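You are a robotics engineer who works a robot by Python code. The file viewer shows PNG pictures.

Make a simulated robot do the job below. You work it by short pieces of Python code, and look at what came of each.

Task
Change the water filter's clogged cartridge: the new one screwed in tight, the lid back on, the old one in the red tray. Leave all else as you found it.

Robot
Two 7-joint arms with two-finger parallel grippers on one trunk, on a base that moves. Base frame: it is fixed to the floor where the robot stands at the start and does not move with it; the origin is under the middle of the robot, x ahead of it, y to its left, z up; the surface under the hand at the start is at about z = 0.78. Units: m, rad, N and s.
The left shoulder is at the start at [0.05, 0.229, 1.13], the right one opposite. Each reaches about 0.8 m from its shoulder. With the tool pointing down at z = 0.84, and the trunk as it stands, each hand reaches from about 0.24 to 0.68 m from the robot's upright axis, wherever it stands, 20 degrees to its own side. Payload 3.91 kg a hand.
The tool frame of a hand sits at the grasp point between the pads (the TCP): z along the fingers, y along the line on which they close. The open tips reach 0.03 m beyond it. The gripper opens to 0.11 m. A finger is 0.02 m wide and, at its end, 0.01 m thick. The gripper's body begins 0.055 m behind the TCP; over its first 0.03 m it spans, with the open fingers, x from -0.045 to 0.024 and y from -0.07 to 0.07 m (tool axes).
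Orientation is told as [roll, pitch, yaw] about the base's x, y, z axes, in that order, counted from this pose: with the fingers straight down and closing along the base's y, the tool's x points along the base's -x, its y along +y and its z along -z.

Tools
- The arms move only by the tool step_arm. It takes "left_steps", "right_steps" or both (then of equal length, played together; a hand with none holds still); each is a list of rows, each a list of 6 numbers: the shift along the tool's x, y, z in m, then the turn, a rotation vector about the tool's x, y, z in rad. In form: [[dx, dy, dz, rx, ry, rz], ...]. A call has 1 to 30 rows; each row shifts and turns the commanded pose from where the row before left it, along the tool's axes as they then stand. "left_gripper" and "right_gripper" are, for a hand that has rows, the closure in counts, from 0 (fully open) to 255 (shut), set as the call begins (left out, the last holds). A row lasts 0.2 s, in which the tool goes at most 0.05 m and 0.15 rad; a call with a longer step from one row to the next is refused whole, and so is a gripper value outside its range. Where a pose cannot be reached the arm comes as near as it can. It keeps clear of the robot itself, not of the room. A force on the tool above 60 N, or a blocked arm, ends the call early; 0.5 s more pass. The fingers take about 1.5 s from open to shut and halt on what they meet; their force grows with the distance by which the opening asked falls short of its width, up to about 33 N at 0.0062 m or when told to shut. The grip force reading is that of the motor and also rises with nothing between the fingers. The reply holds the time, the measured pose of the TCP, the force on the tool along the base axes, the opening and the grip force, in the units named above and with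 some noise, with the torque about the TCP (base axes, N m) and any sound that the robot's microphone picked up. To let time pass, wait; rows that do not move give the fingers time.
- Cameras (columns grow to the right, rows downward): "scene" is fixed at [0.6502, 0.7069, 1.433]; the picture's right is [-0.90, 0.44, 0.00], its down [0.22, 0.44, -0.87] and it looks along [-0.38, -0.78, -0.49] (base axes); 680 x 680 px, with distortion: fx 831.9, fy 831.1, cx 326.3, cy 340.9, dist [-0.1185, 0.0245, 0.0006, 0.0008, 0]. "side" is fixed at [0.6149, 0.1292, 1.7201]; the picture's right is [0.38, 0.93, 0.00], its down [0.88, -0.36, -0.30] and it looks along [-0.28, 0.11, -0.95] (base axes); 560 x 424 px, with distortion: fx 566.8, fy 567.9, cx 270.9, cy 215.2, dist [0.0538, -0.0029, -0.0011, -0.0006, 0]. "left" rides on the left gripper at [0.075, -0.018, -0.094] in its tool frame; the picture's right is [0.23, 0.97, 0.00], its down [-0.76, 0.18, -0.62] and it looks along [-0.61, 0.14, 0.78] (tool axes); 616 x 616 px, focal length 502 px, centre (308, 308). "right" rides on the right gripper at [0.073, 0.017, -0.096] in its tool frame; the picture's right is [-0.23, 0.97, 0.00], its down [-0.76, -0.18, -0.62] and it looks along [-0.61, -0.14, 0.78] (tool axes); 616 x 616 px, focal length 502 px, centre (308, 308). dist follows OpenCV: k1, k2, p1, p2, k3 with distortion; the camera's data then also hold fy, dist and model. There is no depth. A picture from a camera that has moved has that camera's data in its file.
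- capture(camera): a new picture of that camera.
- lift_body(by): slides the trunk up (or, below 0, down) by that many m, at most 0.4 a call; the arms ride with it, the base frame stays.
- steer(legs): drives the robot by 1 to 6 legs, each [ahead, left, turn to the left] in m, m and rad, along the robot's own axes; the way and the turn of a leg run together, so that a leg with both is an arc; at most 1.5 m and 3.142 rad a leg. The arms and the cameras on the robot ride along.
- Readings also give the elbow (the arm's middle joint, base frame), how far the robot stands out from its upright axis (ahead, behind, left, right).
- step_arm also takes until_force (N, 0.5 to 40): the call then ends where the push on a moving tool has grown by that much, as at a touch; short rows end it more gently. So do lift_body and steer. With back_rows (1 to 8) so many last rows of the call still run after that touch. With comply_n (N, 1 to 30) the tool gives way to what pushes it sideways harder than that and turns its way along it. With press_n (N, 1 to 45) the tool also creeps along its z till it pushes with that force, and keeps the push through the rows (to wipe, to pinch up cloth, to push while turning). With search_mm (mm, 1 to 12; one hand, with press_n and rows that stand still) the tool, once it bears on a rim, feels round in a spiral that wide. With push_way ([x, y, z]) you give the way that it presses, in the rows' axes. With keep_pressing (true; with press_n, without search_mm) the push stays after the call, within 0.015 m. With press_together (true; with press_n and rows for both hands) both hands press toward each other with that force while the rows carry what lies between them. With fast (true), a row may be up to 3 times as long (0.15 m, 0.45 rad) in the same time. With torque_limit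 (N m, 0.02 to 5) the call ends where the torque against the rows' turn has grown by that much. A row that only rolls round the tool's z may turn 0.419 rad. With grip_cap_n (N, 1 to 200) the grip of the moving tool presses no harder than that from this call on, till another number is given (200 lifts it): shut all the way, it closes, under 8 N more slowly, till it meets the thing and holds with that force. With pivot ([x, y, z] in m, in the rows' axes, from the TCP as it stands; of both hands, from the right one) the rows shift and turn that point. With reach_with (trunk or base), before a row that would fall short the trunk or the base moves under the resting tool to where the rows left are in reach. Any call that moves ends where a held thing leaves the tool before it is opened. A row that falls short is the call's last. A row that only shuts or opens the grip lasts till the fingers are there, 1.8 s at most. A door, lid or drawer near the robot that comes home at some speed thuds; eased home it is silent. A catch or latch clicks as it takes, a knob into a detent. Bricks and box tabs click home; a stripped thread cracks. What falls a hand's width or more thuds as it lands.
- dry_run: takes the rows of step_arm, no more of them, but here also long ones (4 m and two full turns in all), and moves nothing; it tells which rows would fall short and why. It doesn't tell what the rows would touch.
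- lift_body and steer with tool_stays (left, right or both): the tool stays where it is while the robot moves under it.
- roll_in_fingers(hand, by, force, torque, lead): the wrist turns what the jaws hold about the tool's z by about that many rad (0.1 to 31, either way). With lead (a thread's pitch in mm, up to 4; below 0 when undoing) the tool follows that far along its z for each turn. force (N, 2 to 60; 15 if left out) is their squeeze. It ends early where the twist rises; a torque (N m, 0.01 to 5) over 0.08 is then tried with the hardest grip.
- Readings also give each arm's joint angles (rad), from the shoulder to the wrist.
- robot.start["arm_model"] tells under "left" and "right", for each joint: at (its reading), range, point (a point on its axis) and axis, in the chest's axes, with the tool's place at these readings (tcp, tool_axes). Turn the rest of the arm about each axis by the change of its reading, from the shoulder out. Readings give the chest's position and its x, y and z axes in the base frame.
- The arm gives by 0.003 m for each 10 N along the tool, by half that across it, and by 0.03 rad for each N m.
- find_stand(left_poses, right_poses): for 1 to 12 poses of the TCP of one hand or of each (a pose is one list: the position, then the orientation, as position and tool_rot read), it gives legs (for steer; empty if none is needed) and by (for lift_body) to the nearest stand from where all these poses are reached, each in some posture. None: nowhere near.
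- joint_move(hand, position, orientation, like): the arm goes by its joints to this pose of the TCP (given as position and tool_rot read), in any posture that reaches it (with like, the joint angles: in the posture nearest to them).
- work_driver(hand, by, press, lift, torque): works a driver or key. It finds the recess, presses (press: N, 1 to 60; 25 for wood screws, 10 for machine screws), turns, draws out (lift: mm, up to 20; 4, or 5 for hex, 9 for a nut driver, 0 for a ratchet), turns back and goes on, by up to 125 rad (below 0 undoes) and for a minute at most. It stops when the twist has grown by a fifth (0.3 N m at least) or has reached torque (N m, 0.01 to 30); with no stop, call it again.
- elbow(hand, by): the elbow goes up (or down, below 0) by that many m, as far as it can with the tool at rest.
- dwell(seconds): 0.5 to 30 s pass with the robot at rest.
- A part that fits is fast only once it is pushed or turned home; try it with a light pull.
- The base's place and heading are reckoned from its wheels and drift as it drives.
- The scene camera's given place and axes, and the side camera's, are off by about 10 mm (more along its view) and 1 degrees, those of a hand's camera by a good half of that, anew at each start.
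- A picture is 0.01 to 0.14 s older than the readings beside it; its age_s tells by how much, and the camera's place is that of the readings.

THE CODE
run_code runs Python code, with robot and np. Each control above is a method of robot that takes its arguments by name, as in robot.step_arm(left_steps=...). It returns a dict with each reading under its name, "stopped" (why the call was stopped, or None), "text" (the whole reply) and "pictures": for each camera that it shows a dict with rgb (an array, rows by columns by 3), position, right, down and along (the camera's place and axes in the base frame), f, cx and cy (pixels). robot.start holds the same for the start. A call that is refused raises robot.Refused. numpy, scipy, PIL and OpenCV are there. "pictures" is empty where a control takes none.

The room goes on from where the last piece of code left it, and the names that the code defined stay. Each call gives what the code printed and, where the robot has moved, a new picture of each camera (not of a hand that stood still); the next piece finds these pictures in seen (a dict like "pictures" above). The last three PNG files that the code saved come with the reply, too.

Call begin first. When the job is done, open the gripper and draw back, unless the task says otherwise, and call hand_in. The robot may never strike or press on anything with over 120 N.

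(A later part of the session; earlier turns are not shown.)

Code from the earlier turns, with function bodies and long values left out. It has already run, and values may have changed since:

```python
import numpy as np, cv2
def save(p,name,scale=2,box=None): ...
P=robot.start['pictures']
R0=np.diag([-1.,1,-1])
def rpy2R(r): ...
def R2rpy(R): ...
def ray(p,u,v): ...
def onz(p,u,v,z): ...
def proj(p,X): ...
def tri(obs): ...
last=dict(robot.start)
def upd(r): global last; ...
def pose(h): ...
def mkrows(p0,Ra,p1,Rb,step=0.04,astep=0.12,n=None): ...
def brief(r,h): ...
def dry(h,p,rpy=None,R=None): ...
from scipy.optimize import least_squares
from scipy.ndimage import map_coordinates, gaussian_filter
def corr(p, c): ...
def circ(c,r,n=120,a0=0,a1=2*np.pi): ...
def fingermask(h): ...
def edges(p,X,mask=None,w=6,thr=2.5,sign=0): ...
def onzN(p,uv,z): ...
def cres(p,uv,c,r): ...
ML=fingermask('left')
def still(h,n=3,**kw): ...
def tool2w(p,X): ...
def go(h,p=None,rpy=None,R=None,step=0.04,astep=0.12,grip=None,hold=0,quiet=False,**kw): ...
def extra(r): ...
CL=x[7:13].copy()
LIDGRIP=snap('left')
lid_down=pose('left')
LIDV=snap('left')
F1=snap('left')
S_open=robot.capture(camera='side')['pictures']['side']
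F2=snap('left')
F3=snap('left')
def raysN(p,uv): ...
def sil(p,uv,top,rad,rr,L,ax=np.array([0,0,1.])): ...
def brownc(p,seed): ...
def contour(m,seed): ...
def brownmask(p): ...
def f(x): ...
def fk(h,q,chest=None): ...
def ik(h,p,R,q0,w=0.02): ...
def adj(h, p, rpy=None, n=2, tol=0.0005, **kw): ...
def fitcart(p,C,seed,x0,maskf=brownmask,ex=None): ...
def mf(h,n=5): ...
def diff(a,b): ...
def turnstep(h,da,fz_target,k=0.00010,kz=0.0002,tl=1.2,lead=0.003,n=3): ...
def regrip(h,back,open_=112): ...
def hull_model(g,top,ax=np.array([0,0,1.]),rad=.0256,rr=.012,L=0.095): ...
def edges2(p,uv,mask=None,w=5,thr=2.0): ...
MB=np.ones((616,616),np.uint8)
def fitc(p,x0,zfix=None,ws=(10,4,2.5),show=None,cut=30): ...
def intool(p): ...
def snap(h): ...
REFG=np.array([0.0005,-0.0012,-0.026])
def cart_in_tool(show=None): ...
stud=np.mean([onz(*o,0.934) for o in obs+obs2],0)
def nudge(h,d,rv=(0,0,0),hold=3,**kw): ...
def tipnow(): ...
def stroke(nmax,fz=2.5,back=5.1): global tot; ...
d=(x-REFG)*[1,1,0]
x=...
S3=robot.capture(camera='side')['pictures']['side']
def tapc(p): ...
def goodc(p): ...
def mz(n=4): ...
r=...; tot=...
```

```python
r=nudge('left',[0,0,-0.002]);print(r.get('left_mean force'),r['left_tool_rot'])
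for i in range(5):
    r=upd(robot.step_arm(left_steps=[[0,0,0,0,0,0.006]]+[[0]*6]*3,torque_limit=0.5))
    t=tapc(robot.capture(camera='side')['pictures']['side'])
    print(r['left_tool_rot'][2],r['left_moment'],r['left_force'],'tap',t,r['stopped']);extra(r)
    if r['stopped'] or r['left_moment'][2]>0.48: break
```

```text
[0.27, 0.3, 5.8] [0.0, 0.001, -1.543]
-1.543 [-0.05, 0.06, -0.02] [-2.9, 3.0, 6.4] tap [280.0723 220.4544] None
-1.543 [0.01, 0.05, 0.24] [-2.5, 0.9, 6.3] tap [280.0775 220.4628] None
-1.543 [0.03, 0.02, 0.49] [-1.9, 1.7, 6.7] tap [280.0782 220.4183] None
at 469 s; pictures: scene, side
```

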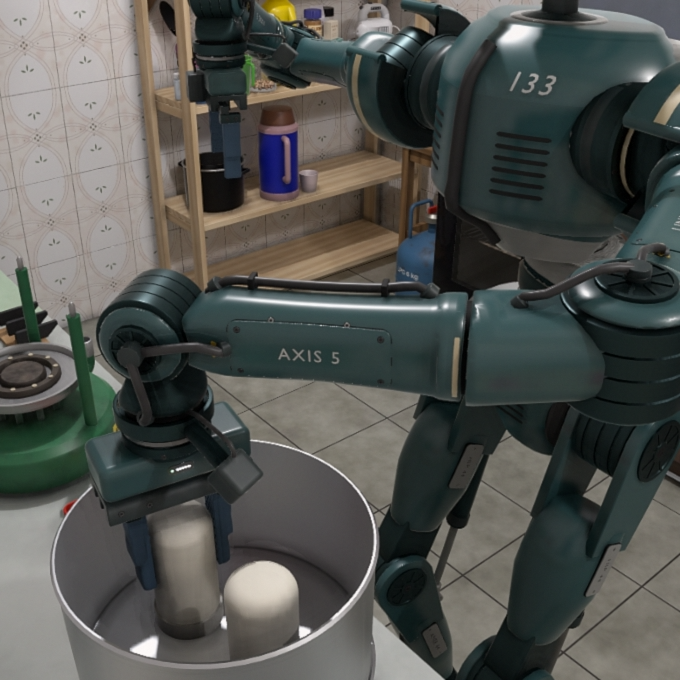

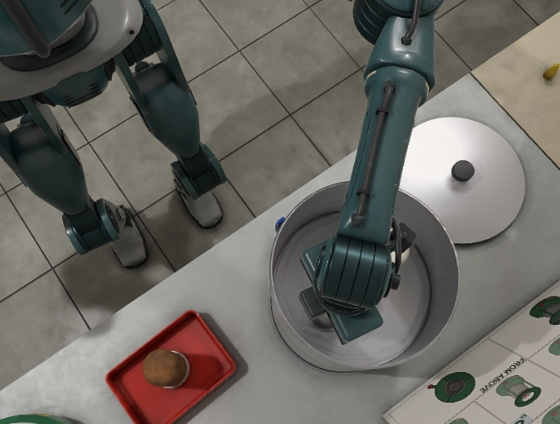

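```python
r=upd(robot.step_arm(left_steps=[[0,0,-0.0018,0,0,-0.007]]+[[0]*6]*2));brief(r,'left')
r=upd(robot.step_arm(left_steps=[[0]*6]*3,left_gripper=100));brief(r,'left');extra(r)
CMD={};p0,_=pose('left')
r=go('left',[p0[0],p0[1],1.08],step=0.008,until_force=5)
r=go('left',[0.545,0.28,1.19],[0,0,-1.5],step=0.03,grip=0,hold=4);RV=[snap('left')]
r=go('left',[0.51,0.28,1.21],[0,0,0],hold=4);RV.append(snap('left'))
r=go('left',[0.54,0.25,1.21],[0,0,1.5],hold=4);RV.append(snap('left'))
save(np.hstack([p['rgb'][:400] for p in RV]),'a.png',1)
```

```text
left t 469.2 pos [0.5672, 0.2323, 1.0001] rot [0.0, 0.001, -1.543] F [0.6, 0.3, 1.8] M [-0.02, 0.03, 0.29] w 0.0508 gf 32.7 stop None
left t 470.2 pos [0.5682, 0.2313, 1.0007] rot [0.001, 0.0, -1.551] F [0.6, 0.8, 0.8] M [0.0, 0.02, -0.03] w 0.067 gf 0.0 stop None
left t 473.8 pos [0.567, 0.2314, 1.078] rot [0.001, 0.0, -1.551] F [-0.2, 0.1, 0.4] M [-0.04, 0.01, -0.06] w 0.067 gf 0.0 stop None
left t 475.7 pos [0.5452, 0.2814, 1.1894] rot [-0.005, 0.0, -1.502] F [0.7, 0.6, 0.5] M [-0.02, 0.03, -0.02] w 0.1097 gf 0.0 stop None
left t 479.2 pos [0.5084, 0.2808, 1.2095] rot [-0.004, 0.002, -0.002] F [-0.1, -0.3, -0.7] M [0.01, -0.01, 0.0] w 0.1097 gf 0.0 stop None
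left t 482.7 pos [0.5404, 0.2514, 1.2091] rot [0.002, -0.003, 1.498] F [0.5, 0.0, 0.5] M [0.01, -0.01, 0.0] w 0.1097 gf 0.0 stop None
at 483 s; pictures: scene, left, side, a.png
```

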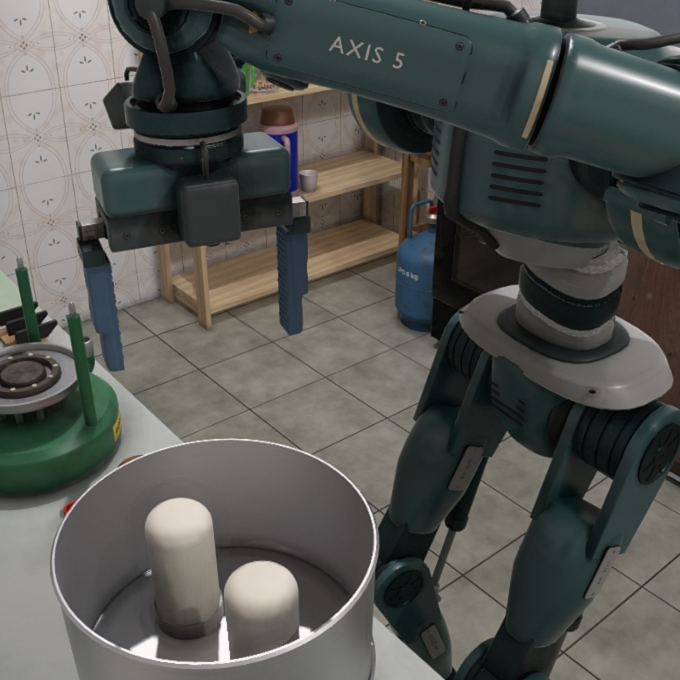

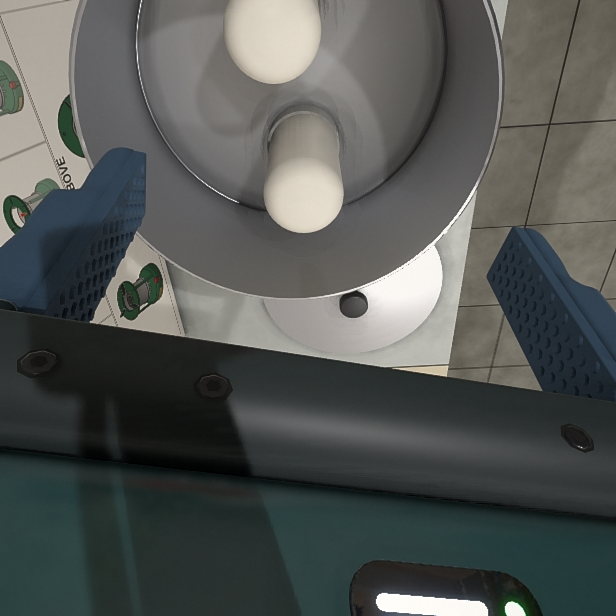

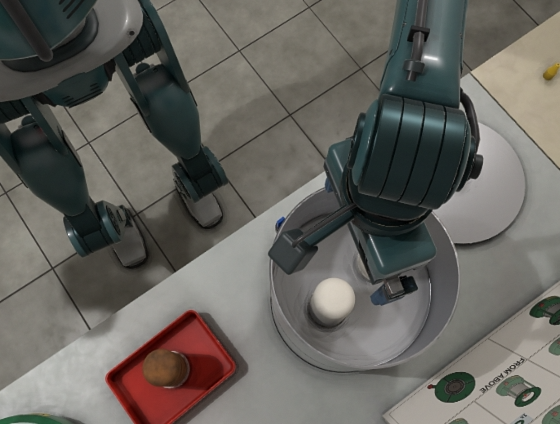

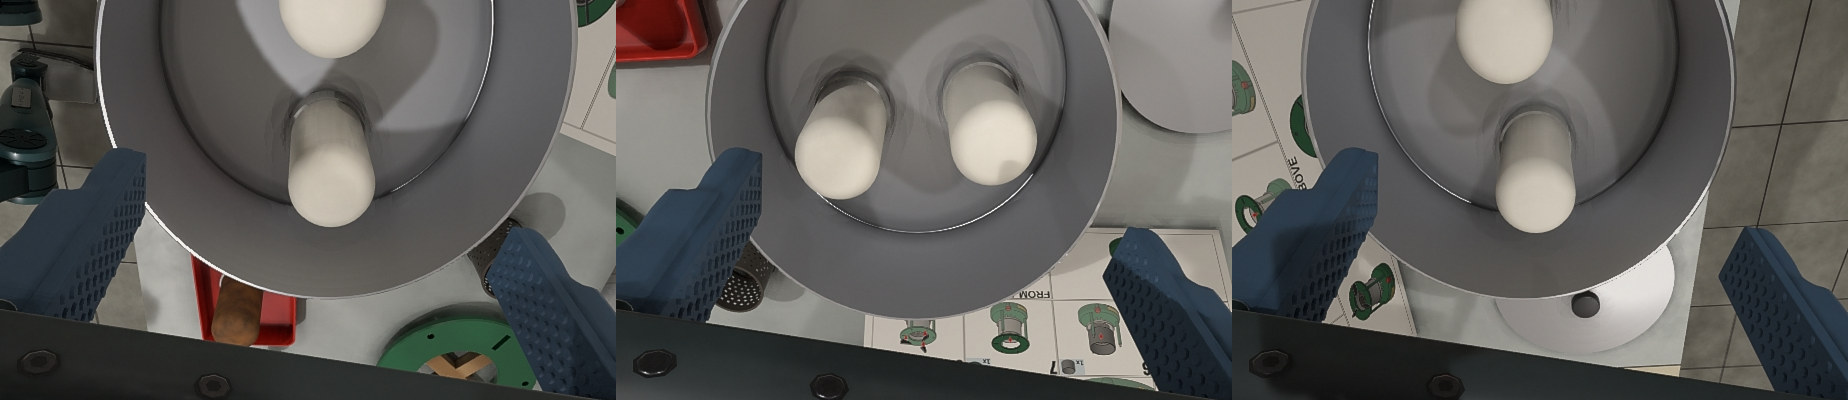

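```python
def fitrim(ps,x0,sign=1,ws=(10,4,3)):
    x=np.array(x0,float);Gs=[corr(p,CL) for p in ps]
    for w in ws:
        Es=[edges(g,circ(x[:3],x[3],240),ML,w=w,sign=sign) for g in Gs]
        s=least_squares(lambda y:np.concatenate([cres(g,e,y[:3],y[3]) for g,e in zip(Gs,Es)]),x,loss='cauchy',f_scale=0.8,x_scale=.001);x=s.x
    print('rim',x,np.median(np.abs(s.fun)),[len(e) for e in Es])
    for g,e in zip(Gs,Es):
        s=least_squares(lambda y:cres(g,e,np.r_[y,x[2]],x[3]),x[:2],loss='cauchy',f_scale=0.8,x_scale=.001);print('   ',s.x,np.median(np.abs(s.fun)))
    return x
r0=fitrim([F1,F2,F3],[.534,.289,1.04,.113])
pts={0:[(101,70),(571,50),(320,296)],1:[(94,100),(501,100),(300,317)],2:[(74,75),(499,75),(300,296)]}
s=least_squares(lambda x:np.concatenate([cres(corr(RV[i],CL),np.array(v,float),np.r_[x,r0[2]],r0[3]) for i,v in pts.items()]),[.55,.277]);print(s.x,s.fun)
r1=fitrim(RV,np.r_[s.x,r0[2:]])
for p in RV[:2]: fitc(p,[stud[0],stud[1],1.028],ws=(6,3,2.5))
lk=onz(corr(RV[2],CL),353,305,0.832);print('lid knob',lk)
r=go('left',[0.44,0.50,1.19],[0,0,0.0],grip=90)
r=go('left',[lk[0],lk[1],0.96],[0,0,0.0],step=0.025,hold=4)
K1=snap('left');print(r['left_elbow'],r['left_joint angles'])
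```

```text
rim [0.5351 0.2897 1.0374 0.1135] 0.48329596526945606 [96, 44, 81]
    [0.5348 0.2895] 0.22155890871515374
    [0.5322 0.2889] 0.13194483455449774
    [0.5354 0.2901] 0.10914953571986409
[0.5525 0.2772] [ 1.1314 -0.8058  1.2405  1.6596  1.7339 -0.2259  0.8917 -2.3989  1.2056]
rim [0.5519 0.277  1.0392 0.1132] 0.3370728689292555 [140, 158, 122]
    [0.5517 0.2771] 0.1615866422971246
    [0.5521 0.2769] 0.1052501772786096
    [0.5531 0.2781] 0.5795392922268525
fit [0.5658 0.2325 1.0307] med 0.04200176953933014 83 in tool [-0.0506  0.0183  0.1581]
fit [0.5654 0.2315 1.0311] med 0.12655033933681537 78 in tool [-0.0568 -0.0484  0.1788]
lid knob [0.4449 0.55   0.832 ]
left t 485.9 pos [0.439, 0.5017, 1.19] rot [-0.001, -0.002, -0.003] F [0.0, -0.7, -0.3] M [-0.02, 0.01, 0.01] w 0.0708 gf 0.1 stop None
left t 488.7 pos [0.4472, 0.5514, 0.9594] rot [-0.001, 0.0, -0.001] F [0.0, 0.4, 0.6] M [0.0, 0.0, -0.01] w 0.0708 gf 0.0 stop None
[0.1521, 0.5422, 1.2017] [1.496, 1.232, -1.679, 1.354, 1.587, -1.393, 0.03]
at 489 s; pictures: scene, left, side
```

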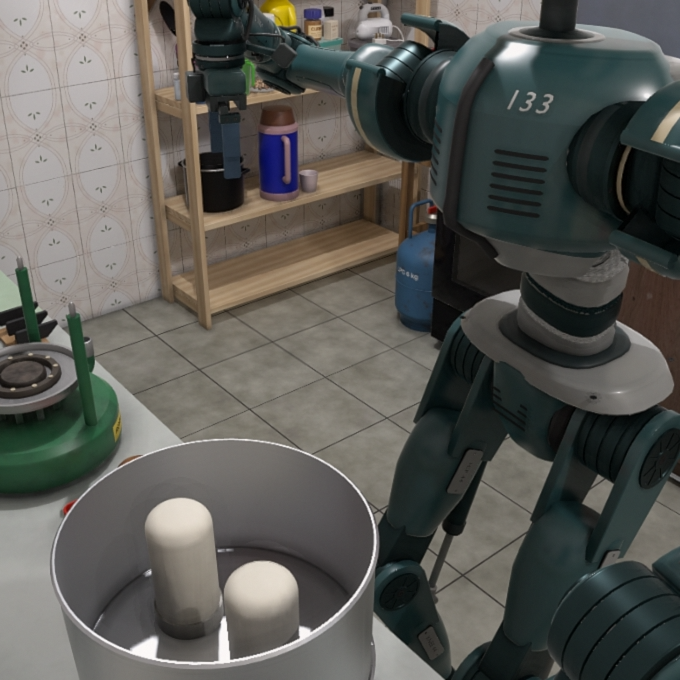

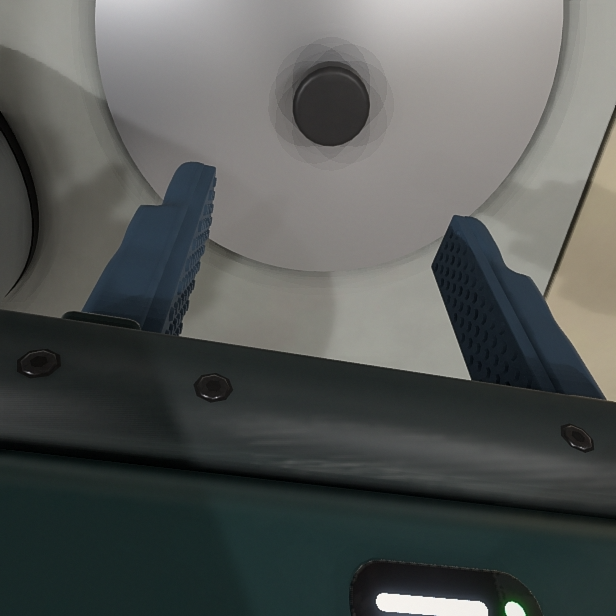

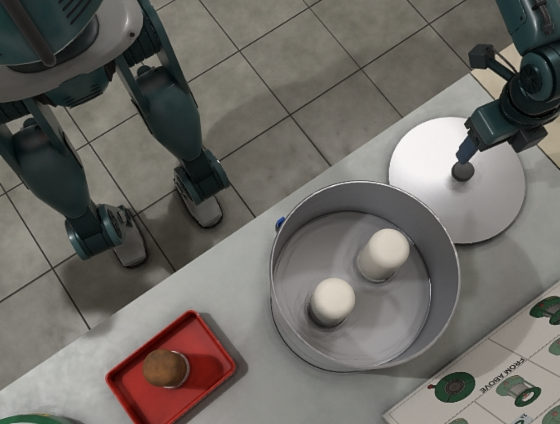

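```python
def knobfit(p,guess,show=None):
    # returns knob top in tool frame, from its dark outline
    q=corr(intool(p),CL);im=gaussian_filter(p['rgb'].astype(float).mean(2),.7)
    x=np.array(guess,float)
    for w in (14,6,3):
        uv=hull_model(q,x,rad=.018,rr=.003,L=.013);e=edges2(q,uv,MB,w,thr=5)
        e=e[e[:,1]>uv[:,1].min()+0.3*np.ptp(uv[:,1])]
        s=least_squares(lambda y:sil(q,e,np.r_[y,x[2]],.018,.003,.013),x[:2],x_scale=.001,loss='cauchy',f_scale=1);x[:2]=s.x
    print('knob in tool',R0@x,np.median(np.abs(s.fun)),len(e));return R0@x
kref=knobfit(LIDGRIP,[0,-0.001,-0.0088])
print(onz(corr(LIDV,CL),322,123,0.832),lid_down[0])
lk=onz(corr(K1,CL),331.5,107,0.832);print(lk)
r=go('left',[lk[0],lk[1],0.89],step=0.015)
r=go('left',[lk[0],lk[1],0.843],step=0.005,until_force=5);r=mf('left',3)
K2=snap('left');k=knobfit(K2,[0,-0.001,-0.0088])
save(np.hstack([LIDGRIP['rgb'][130:330,230:440],K2['rgb'][130:330,230:440]]),'a.png',3)
```

```text
knob in tool [ 0.0004 -0.0014  0.0088] 0.45090940643095073 55
[0.4201 0.5628 0.832 ] [0.4198 0.5638 0.8431]
[0.4417 0.5544 0.832 ]
left t 490.1 pos [0.4436, 0.5564, 0.8882] rot [-0.001, 0.0, -0.001] F [0.1, 0.2, 0.0] M [0.02, -0.02, -0.02] w 0.0708 gf 0.1 stop None
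left t 492.5 pos [0.4436, 0.5554, 0.8429] rot [-0.001, 0.0, -0.001] F [0.1, 0.0, -0.2] M [0.02, -0.02, -0.01] w 0.0708 gf 0.1 stop None
   mean [0.01, 0.05, -0.07] pos [0.4435, 0.5554, 0.843] rot [-0.001, 0.0, -0.001] M [0.01, 0.02, -0.01] w 0.0708 0.0
knob in tool [ 0.0012 -0.0024  0.0088] 0.47584564346284786 71
at 493 s; pictures: scene, left, side, a.png
```

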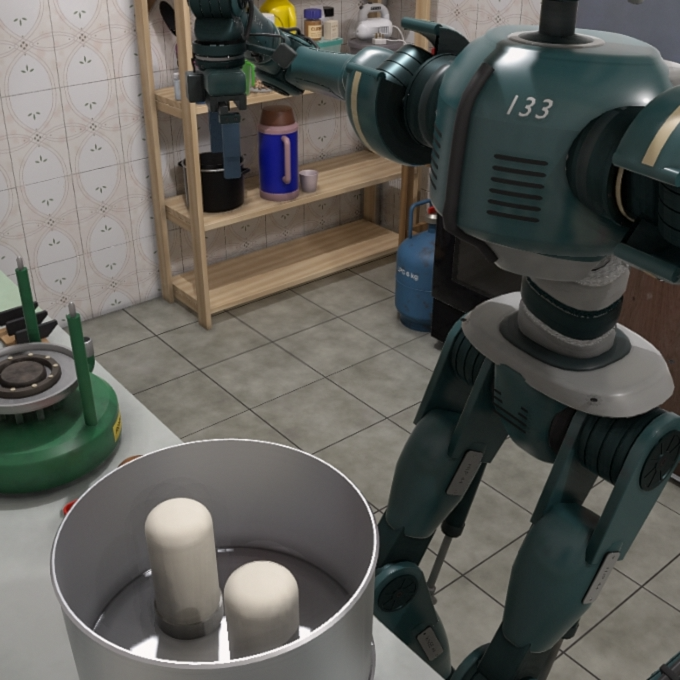

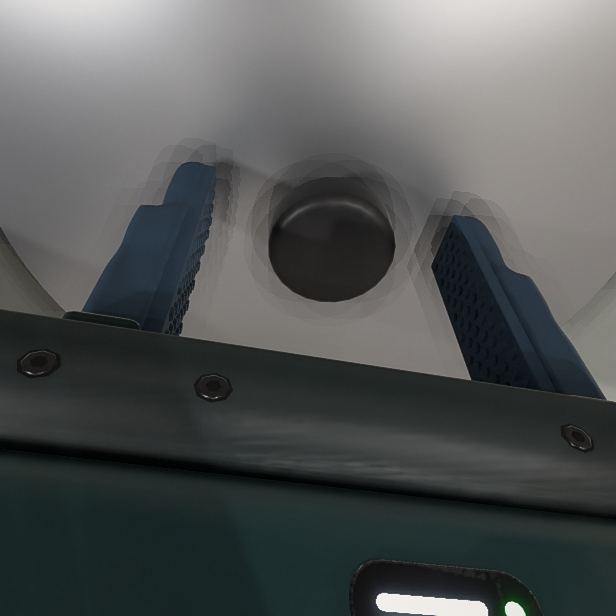

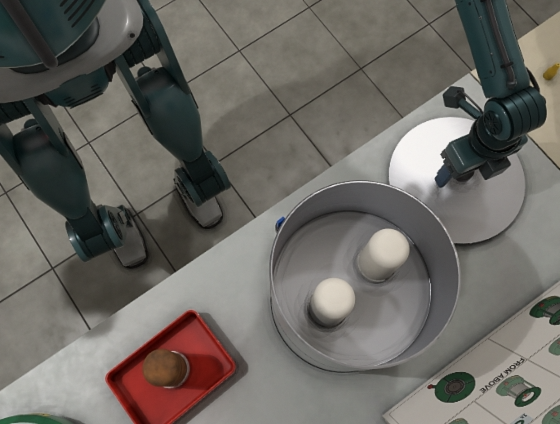

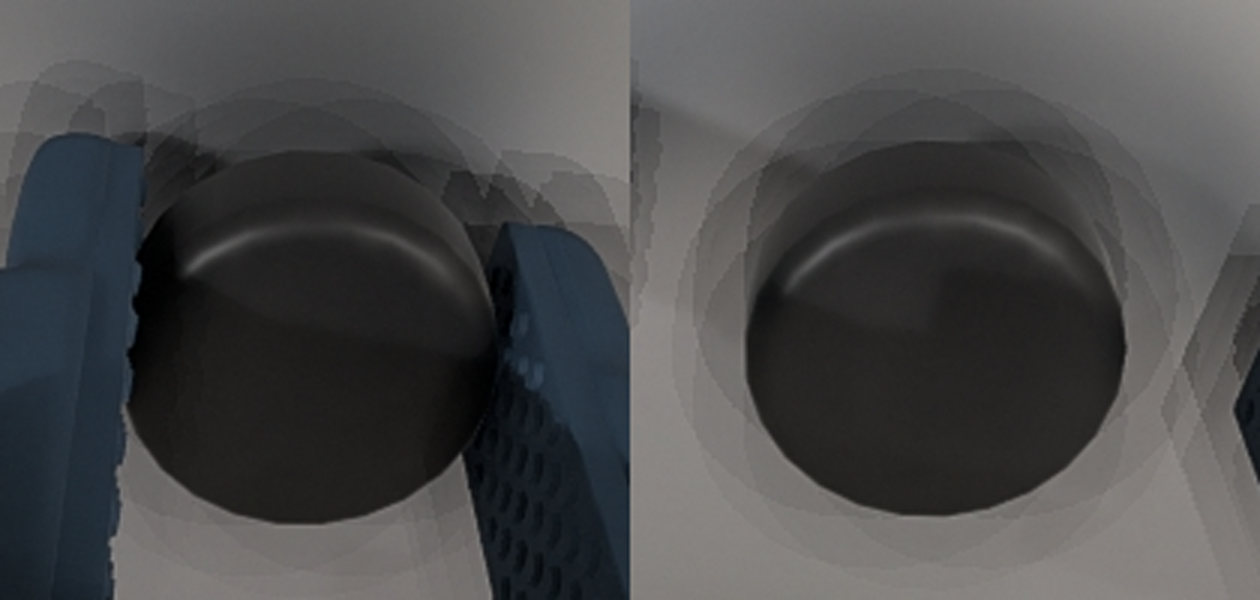

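```python
r=upd(robot.step_arm(left_steps=[[0.0008,-0.001,0,0,0,0]]+[[0]*6]*3))
r=upd(robot.step_arm(left_steps=[[0]*6]*6,left_gripper=255,grip_cap_n=30));brief(r,'left')
k=knobfit(snap('left'),[0,-0.001,-0.0088])
CMD={};p0,_=pose('left')
r=go('left',[p0[0],p0[1],0.87],step=0.006)
r=go('left',[p0[0],p0[1],1.16],[0,0,0],step=0.025)
r=go('left',[r1[0],r1[1],1.16],step=0.025)
r=go('left',[r1[0],r1[1],1.115],step=0.006,until_force=4);r=mf('left',4)
p=snap('left');print(p['tp'],R2rpy(p['tR']));k=knobfit(p,[0,-0.001,-0.0088])
save(robot.capture(camera='scene')['pictures']['scene'],'a.png',3,(20,390,420,680))
```

```text
left t 496.1 pos [0.4417, 0.5548, 0.8434] rot [-0.001, 0.0, -0.001] F [-0.5, 1.3, -0.6] M [0.02, 0.0, -0.03] w 0.0349 gf 33.4 stop None
knob in tool [ 0.0006 -0.0016  0.0088] 0.3345810814432737 51
left t 497.6 pos [0.4404, 0.5541, 0.8675] rot [-0.003, 0.001, 0.001] F [0.0, -0.6, -3.2] M [0.0, -0.02, -0.01] w 0.0349 gf 33.5 stop None
left t 500.5 pos [0.4416, 0.5561, 1.1602] rot [-0.003, 0.001, -0.001] F [-0.2, 0.0, -2.6] M [-0.01, 0.03, -0.01] w 0.0349 gf 32.4 stop None
left t 503.3 pos [0.5527, 0.277, 1.1578] rot [-0.003, 0.001, 0.001] F [0.0, -0.1, -2.4] M [0.0, 0.01, 0.01] w 0.0349 gf 33.3 stop None
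left t 505.4 pos [0.5533, 0.2766, 1.1146] rot [-0.003, 0.001, -0.001] F [-0.4, -0.5, -2.1] M [0.0, -0.04, -0.02] w 0.0349 gf 32.7 stop None
   mean [-0.05, 0.01, -2.38] pos [0.5533, 0.2766, 1.1151] rot [-0.003, 0.001, -0.001] M [0.02, -0.01, -0.03] w 0.0349 32.9
[0.5531 0.2748 1.1145] [-0.0023  0.0019 -0.0012]
knob in tool [ 0.0006 -0.0015  0.0088] 0.4317287647819251 58
at 506 s; pictures: scene, left, side, a.png
```

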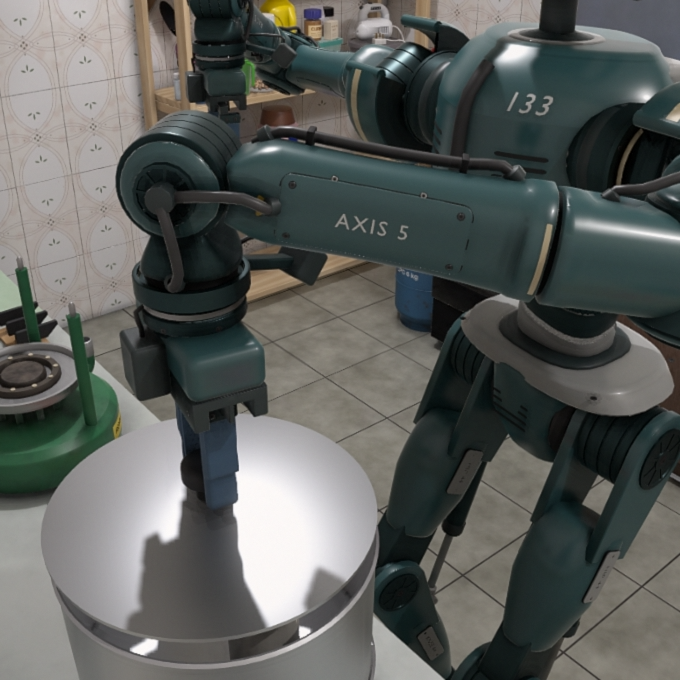

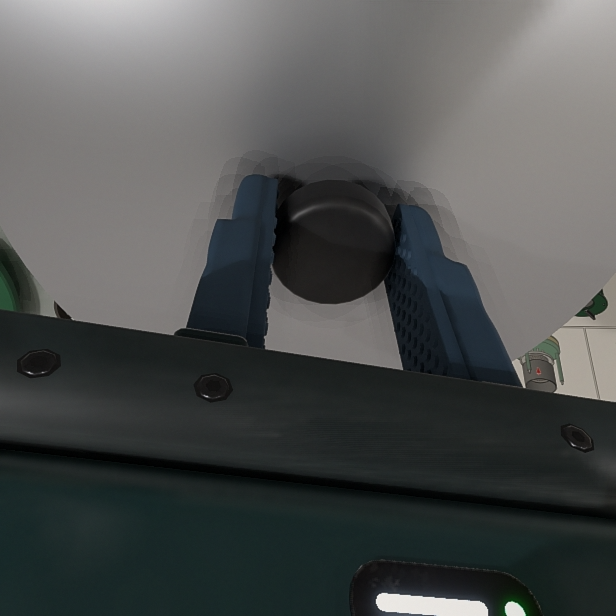

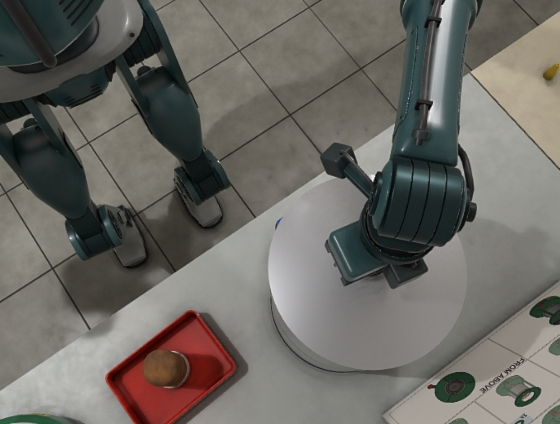

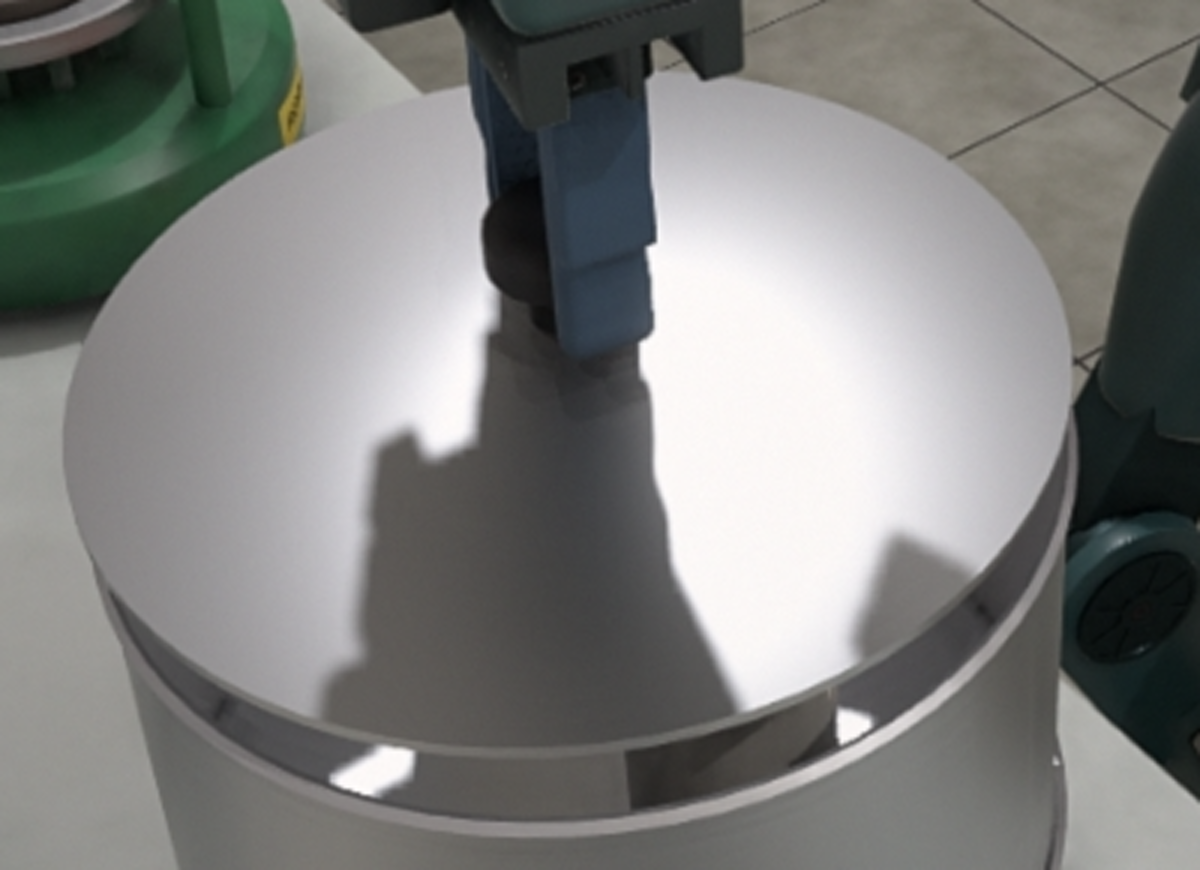

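```python
r=nudge('left',[-0.0005,0.0008,0]);brief(r,'left')
p0,Ra=pose('left')
r=upd(robot.step_arm(left_steps=[list(map(float,Ra.T@[0,0,-0.0012]))+[0,0,0]]*24,until_force=4));brief(r,'left');extra(r)
r=mf('left',4)
save(robot.capture(camera='scene')['pictures']['scene'],'a.png',3,(20,390,420,680))
```

```text
left t 507.2 pos [0.5516, 0.2775, 1.115] rot [-0.003, 0.001, -0.001] F [0.7, 0.4, -1.9] M [0.02, -0.02, -0.05] w 0.0349 gf 32.5 stop None
left t 511.7 pos [0.5515, 0.2764, 1.0948] rot [-0.003, 0.001, -0.001] F [-0.2, 1.2, -2.7] M [-0.03, 0.0, -0.02] w 0.0349 gf 32.8 stop stopped in row 20 (left hand): the force on the tool changed by as much as was asked; the commanded pose now lies on the row's line, as far along as the tool got
   mean [0.0, -0.06, -2.33] pos [0.5516, 0.2765, 1.0949] rot [-0.003, 0.001, -0.001] M [-0.02, -0.03, 0.05] w 0.0349 33.1
at 513 s; pictures: scene, left, side, a.png
```

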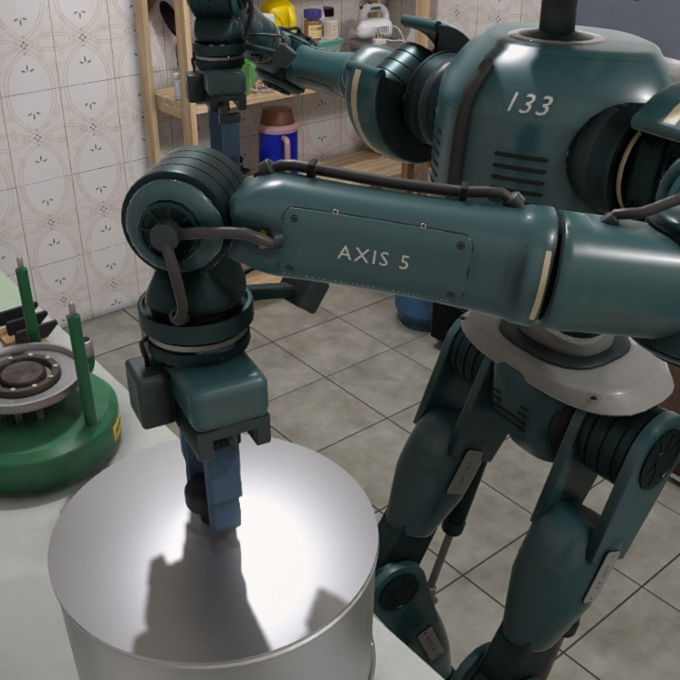

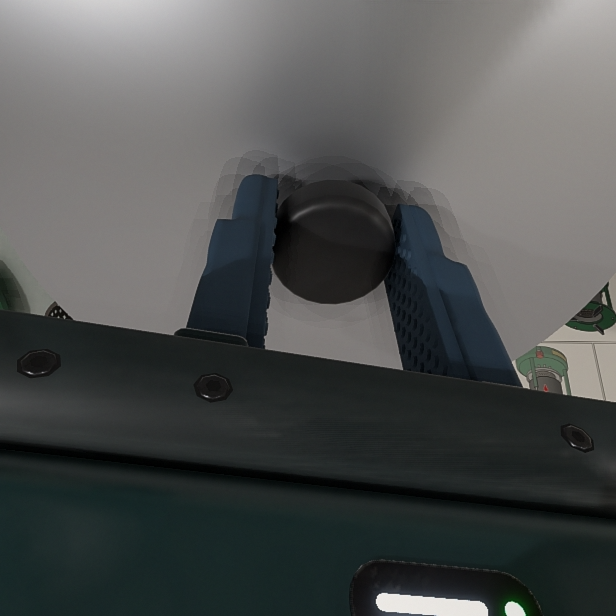

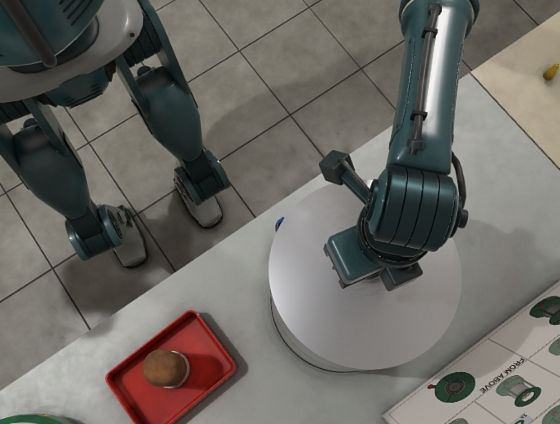

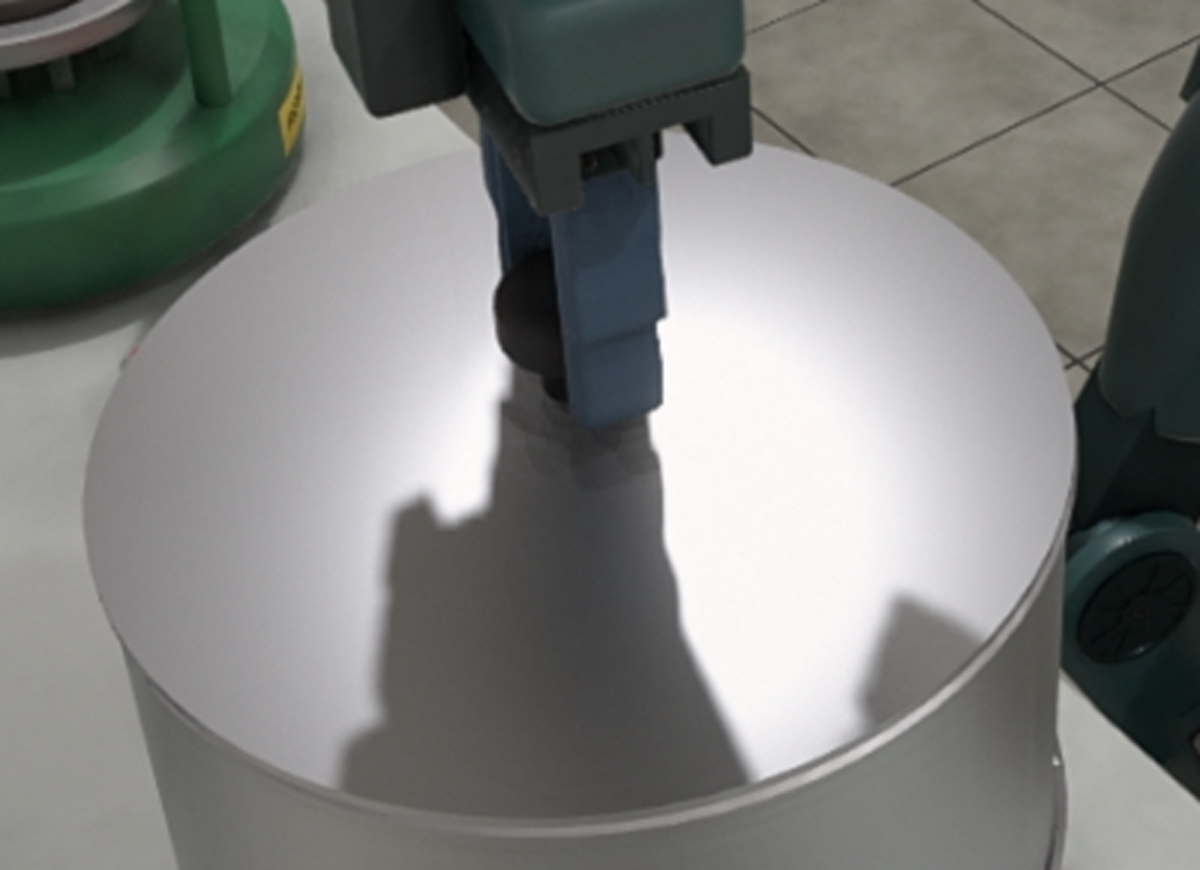

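```python
for i in range(7):
    r=nudge('left',[0,0,-0.0008],hold=3);print(r['left_position'],r.get('left_mean force'),r['left_moment']);extra(r)
    if r['left_mean force'][2]>7: break
r=nudge('left',[0,0,0.0018],hold=2);print(r['left_position'],r['left_force'])
r=upd(robot.step_arm(left_steps=[[0]*6]*4,left_gripper=80));brief(r,'left');extra(r)
CMD={};p0,_=pose('left')
r=go('left',[p0[0],p0[1],1.19],step=0.015)
r=go('left',[0.47,0.29,1.24],[0,0,0],grip=0,hold=4);E1=snap('left')
r=go('left',[0.30,0.40,1.20],[0,0,0],hold=3)
Cn=robot.capture(camera='scene')['pictures']['scene']
save(np.hstack([P['scene']['rgb'][420:,30:400],Cn['rgb'][420:,30:400]]),'a.png',2.4)
save(E1,'b.png',1.5)
x=np.r_[r1[:2],1.0427,0.1165];g=corr(E1,CL)
for w in (8,4):
    e=edges(g,circ(x[:3],x[3],240),ML,w=w);s=least_squares(lambda y:cres(g,e,y,x[3]),x[:3],loss='cauchy',x_scale=.001);x[:3]=s.x
print('lid',x,np.median(np.abs(s.fun)),'rim',r1)
```

```text
[0.5517, 0.2766, 1.0948] [-0.13, -0.37, -0.65] [0.04, -0.01, 0.02]
[0.5514, 0.276, 1.0948] [0.58, 1.48, 1.97] [0.05, -0.04, 0.01]
[0.5513, 0.276, 1.0948] [0.43, 1.0, 3.66] [0.02, -0.02, 0.0]
[0.5513, 0.276, 1.0948] [0.44, 0.7, 5.33] [0.04, 0.01, -0.03]
[0.5513, 0.276, 1.0948] [0.5, 1.24, 6.02] [0.02, 0.01, 0.01]
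[0.5513, 0.276, 1.0948] [0.5, 1.04, 7.81] [0.0, 0.01, 0.02]
[0.5513, 0.276, 1.0948] [-0.1, 1.2, 3.5]
left t 520.9 pos [0.5514, 0.2761, 1.0948] rot [-0.002, 0.003, -0.001] F [-1.1, 0.1, -0.3] M [0.0, -0.01, -0.01] w 0.0749 gf 0.0 stop None
left t 522.8 pos [0.5515, 0.2773, 1.1858] rot [-0.002, 0.003, -0.001] F [-0.5, 0.2, 0.0] M [0.01, 0.01, -0.04] w 0.0749 gf 0.0 stop None
left t 524.3 pos [0.4684, 0.2907, 1.2347] rot [-0.002, 0.003, -0.001] F [-0.3, 0.1, 0.5] M [0.01, 0.0, -0.01] w 0.1095 gf 0.0 stop None
left t 526.2 pos [0.3001, 0.4014, 1.1968] rot [-0.002, 0.001, -0.001] F [0.2, -0.4, 0.3] M [0.0, 0.01, 0.0] w 0.1095 gf 0.1 stop None
lid [0.5527 0.2763 1.0417 0.1165] 0.15101808366370342 rim [0.5519 0.277  1.0392 0.1132]
at 526 s; pictures: scene, left, side, a.png, b.png
```

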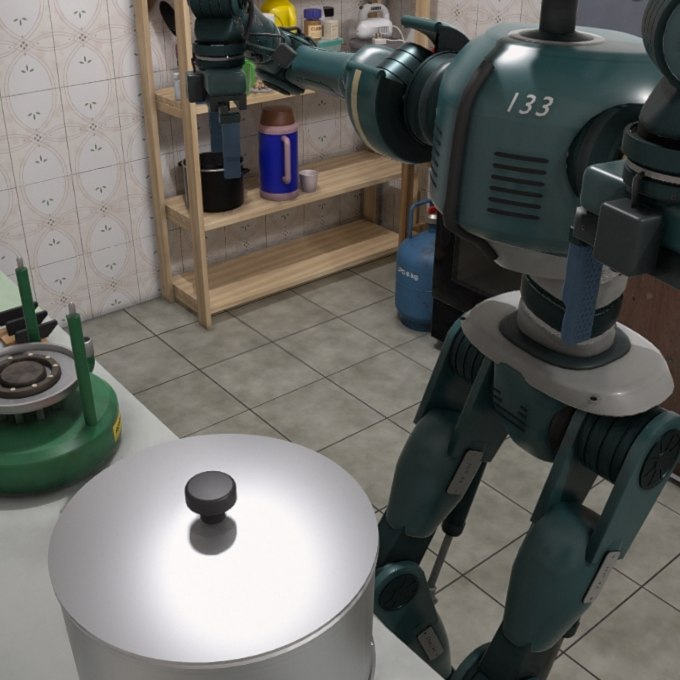

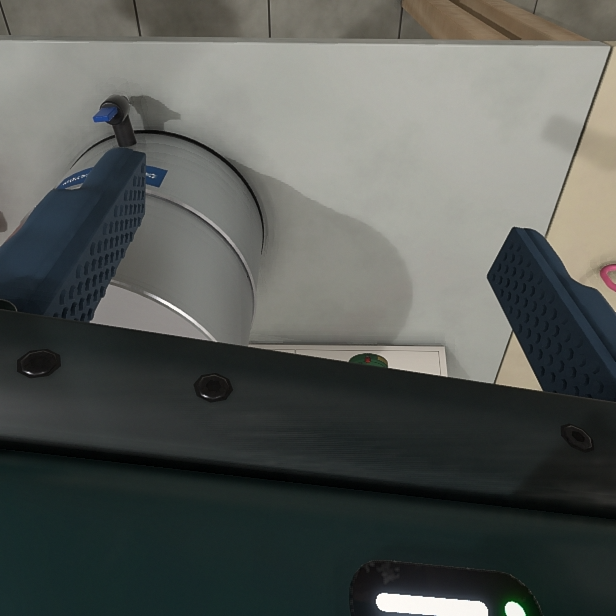

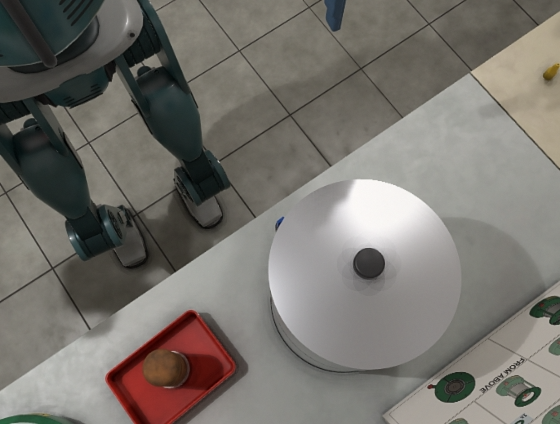

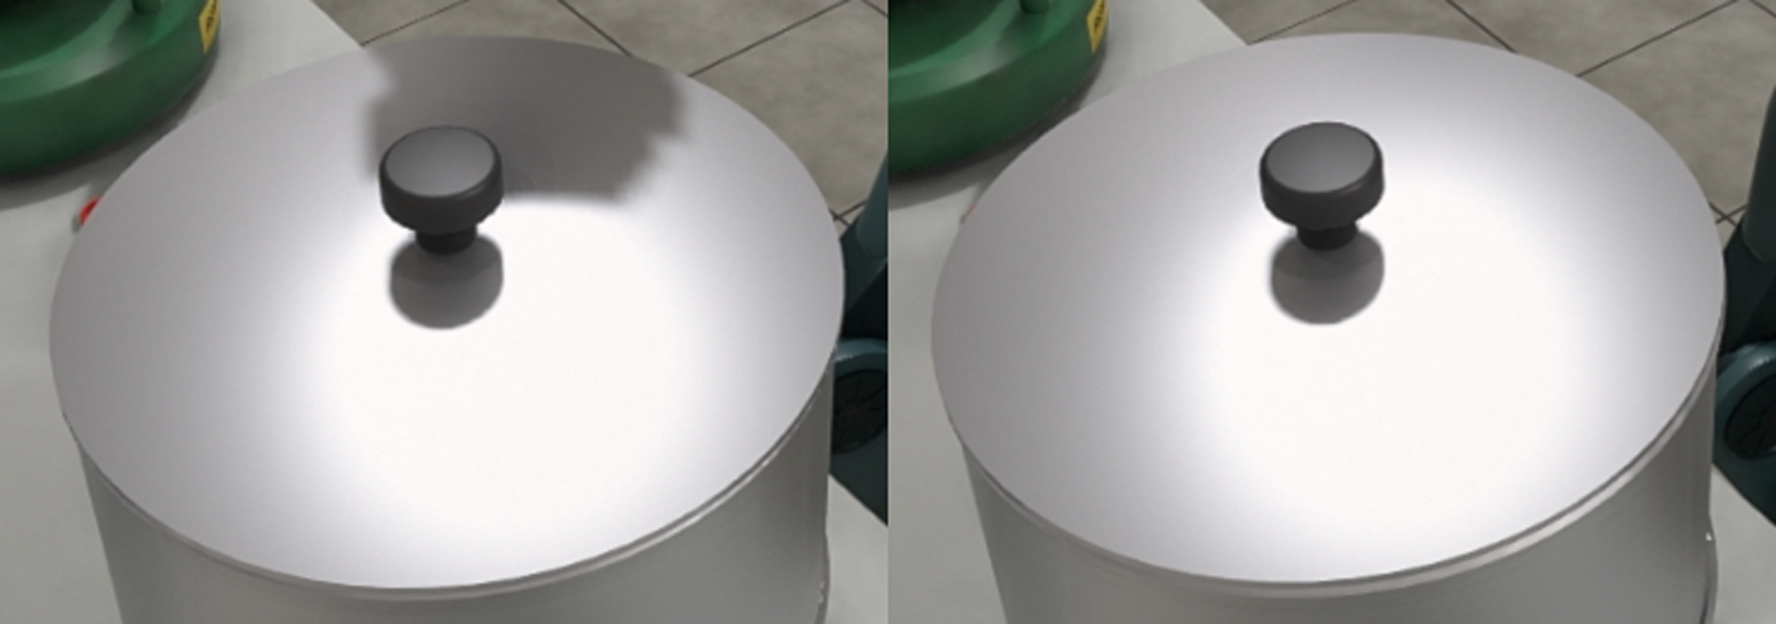

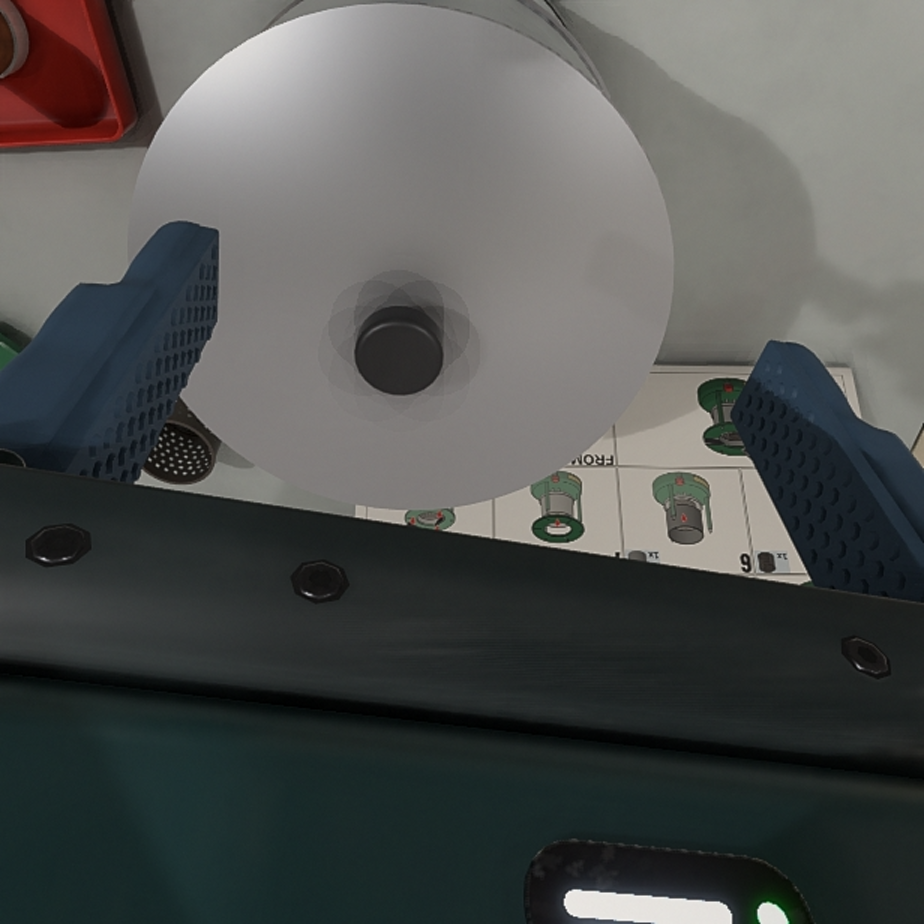

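Request:
hand_in()

```text
Handed in.
```

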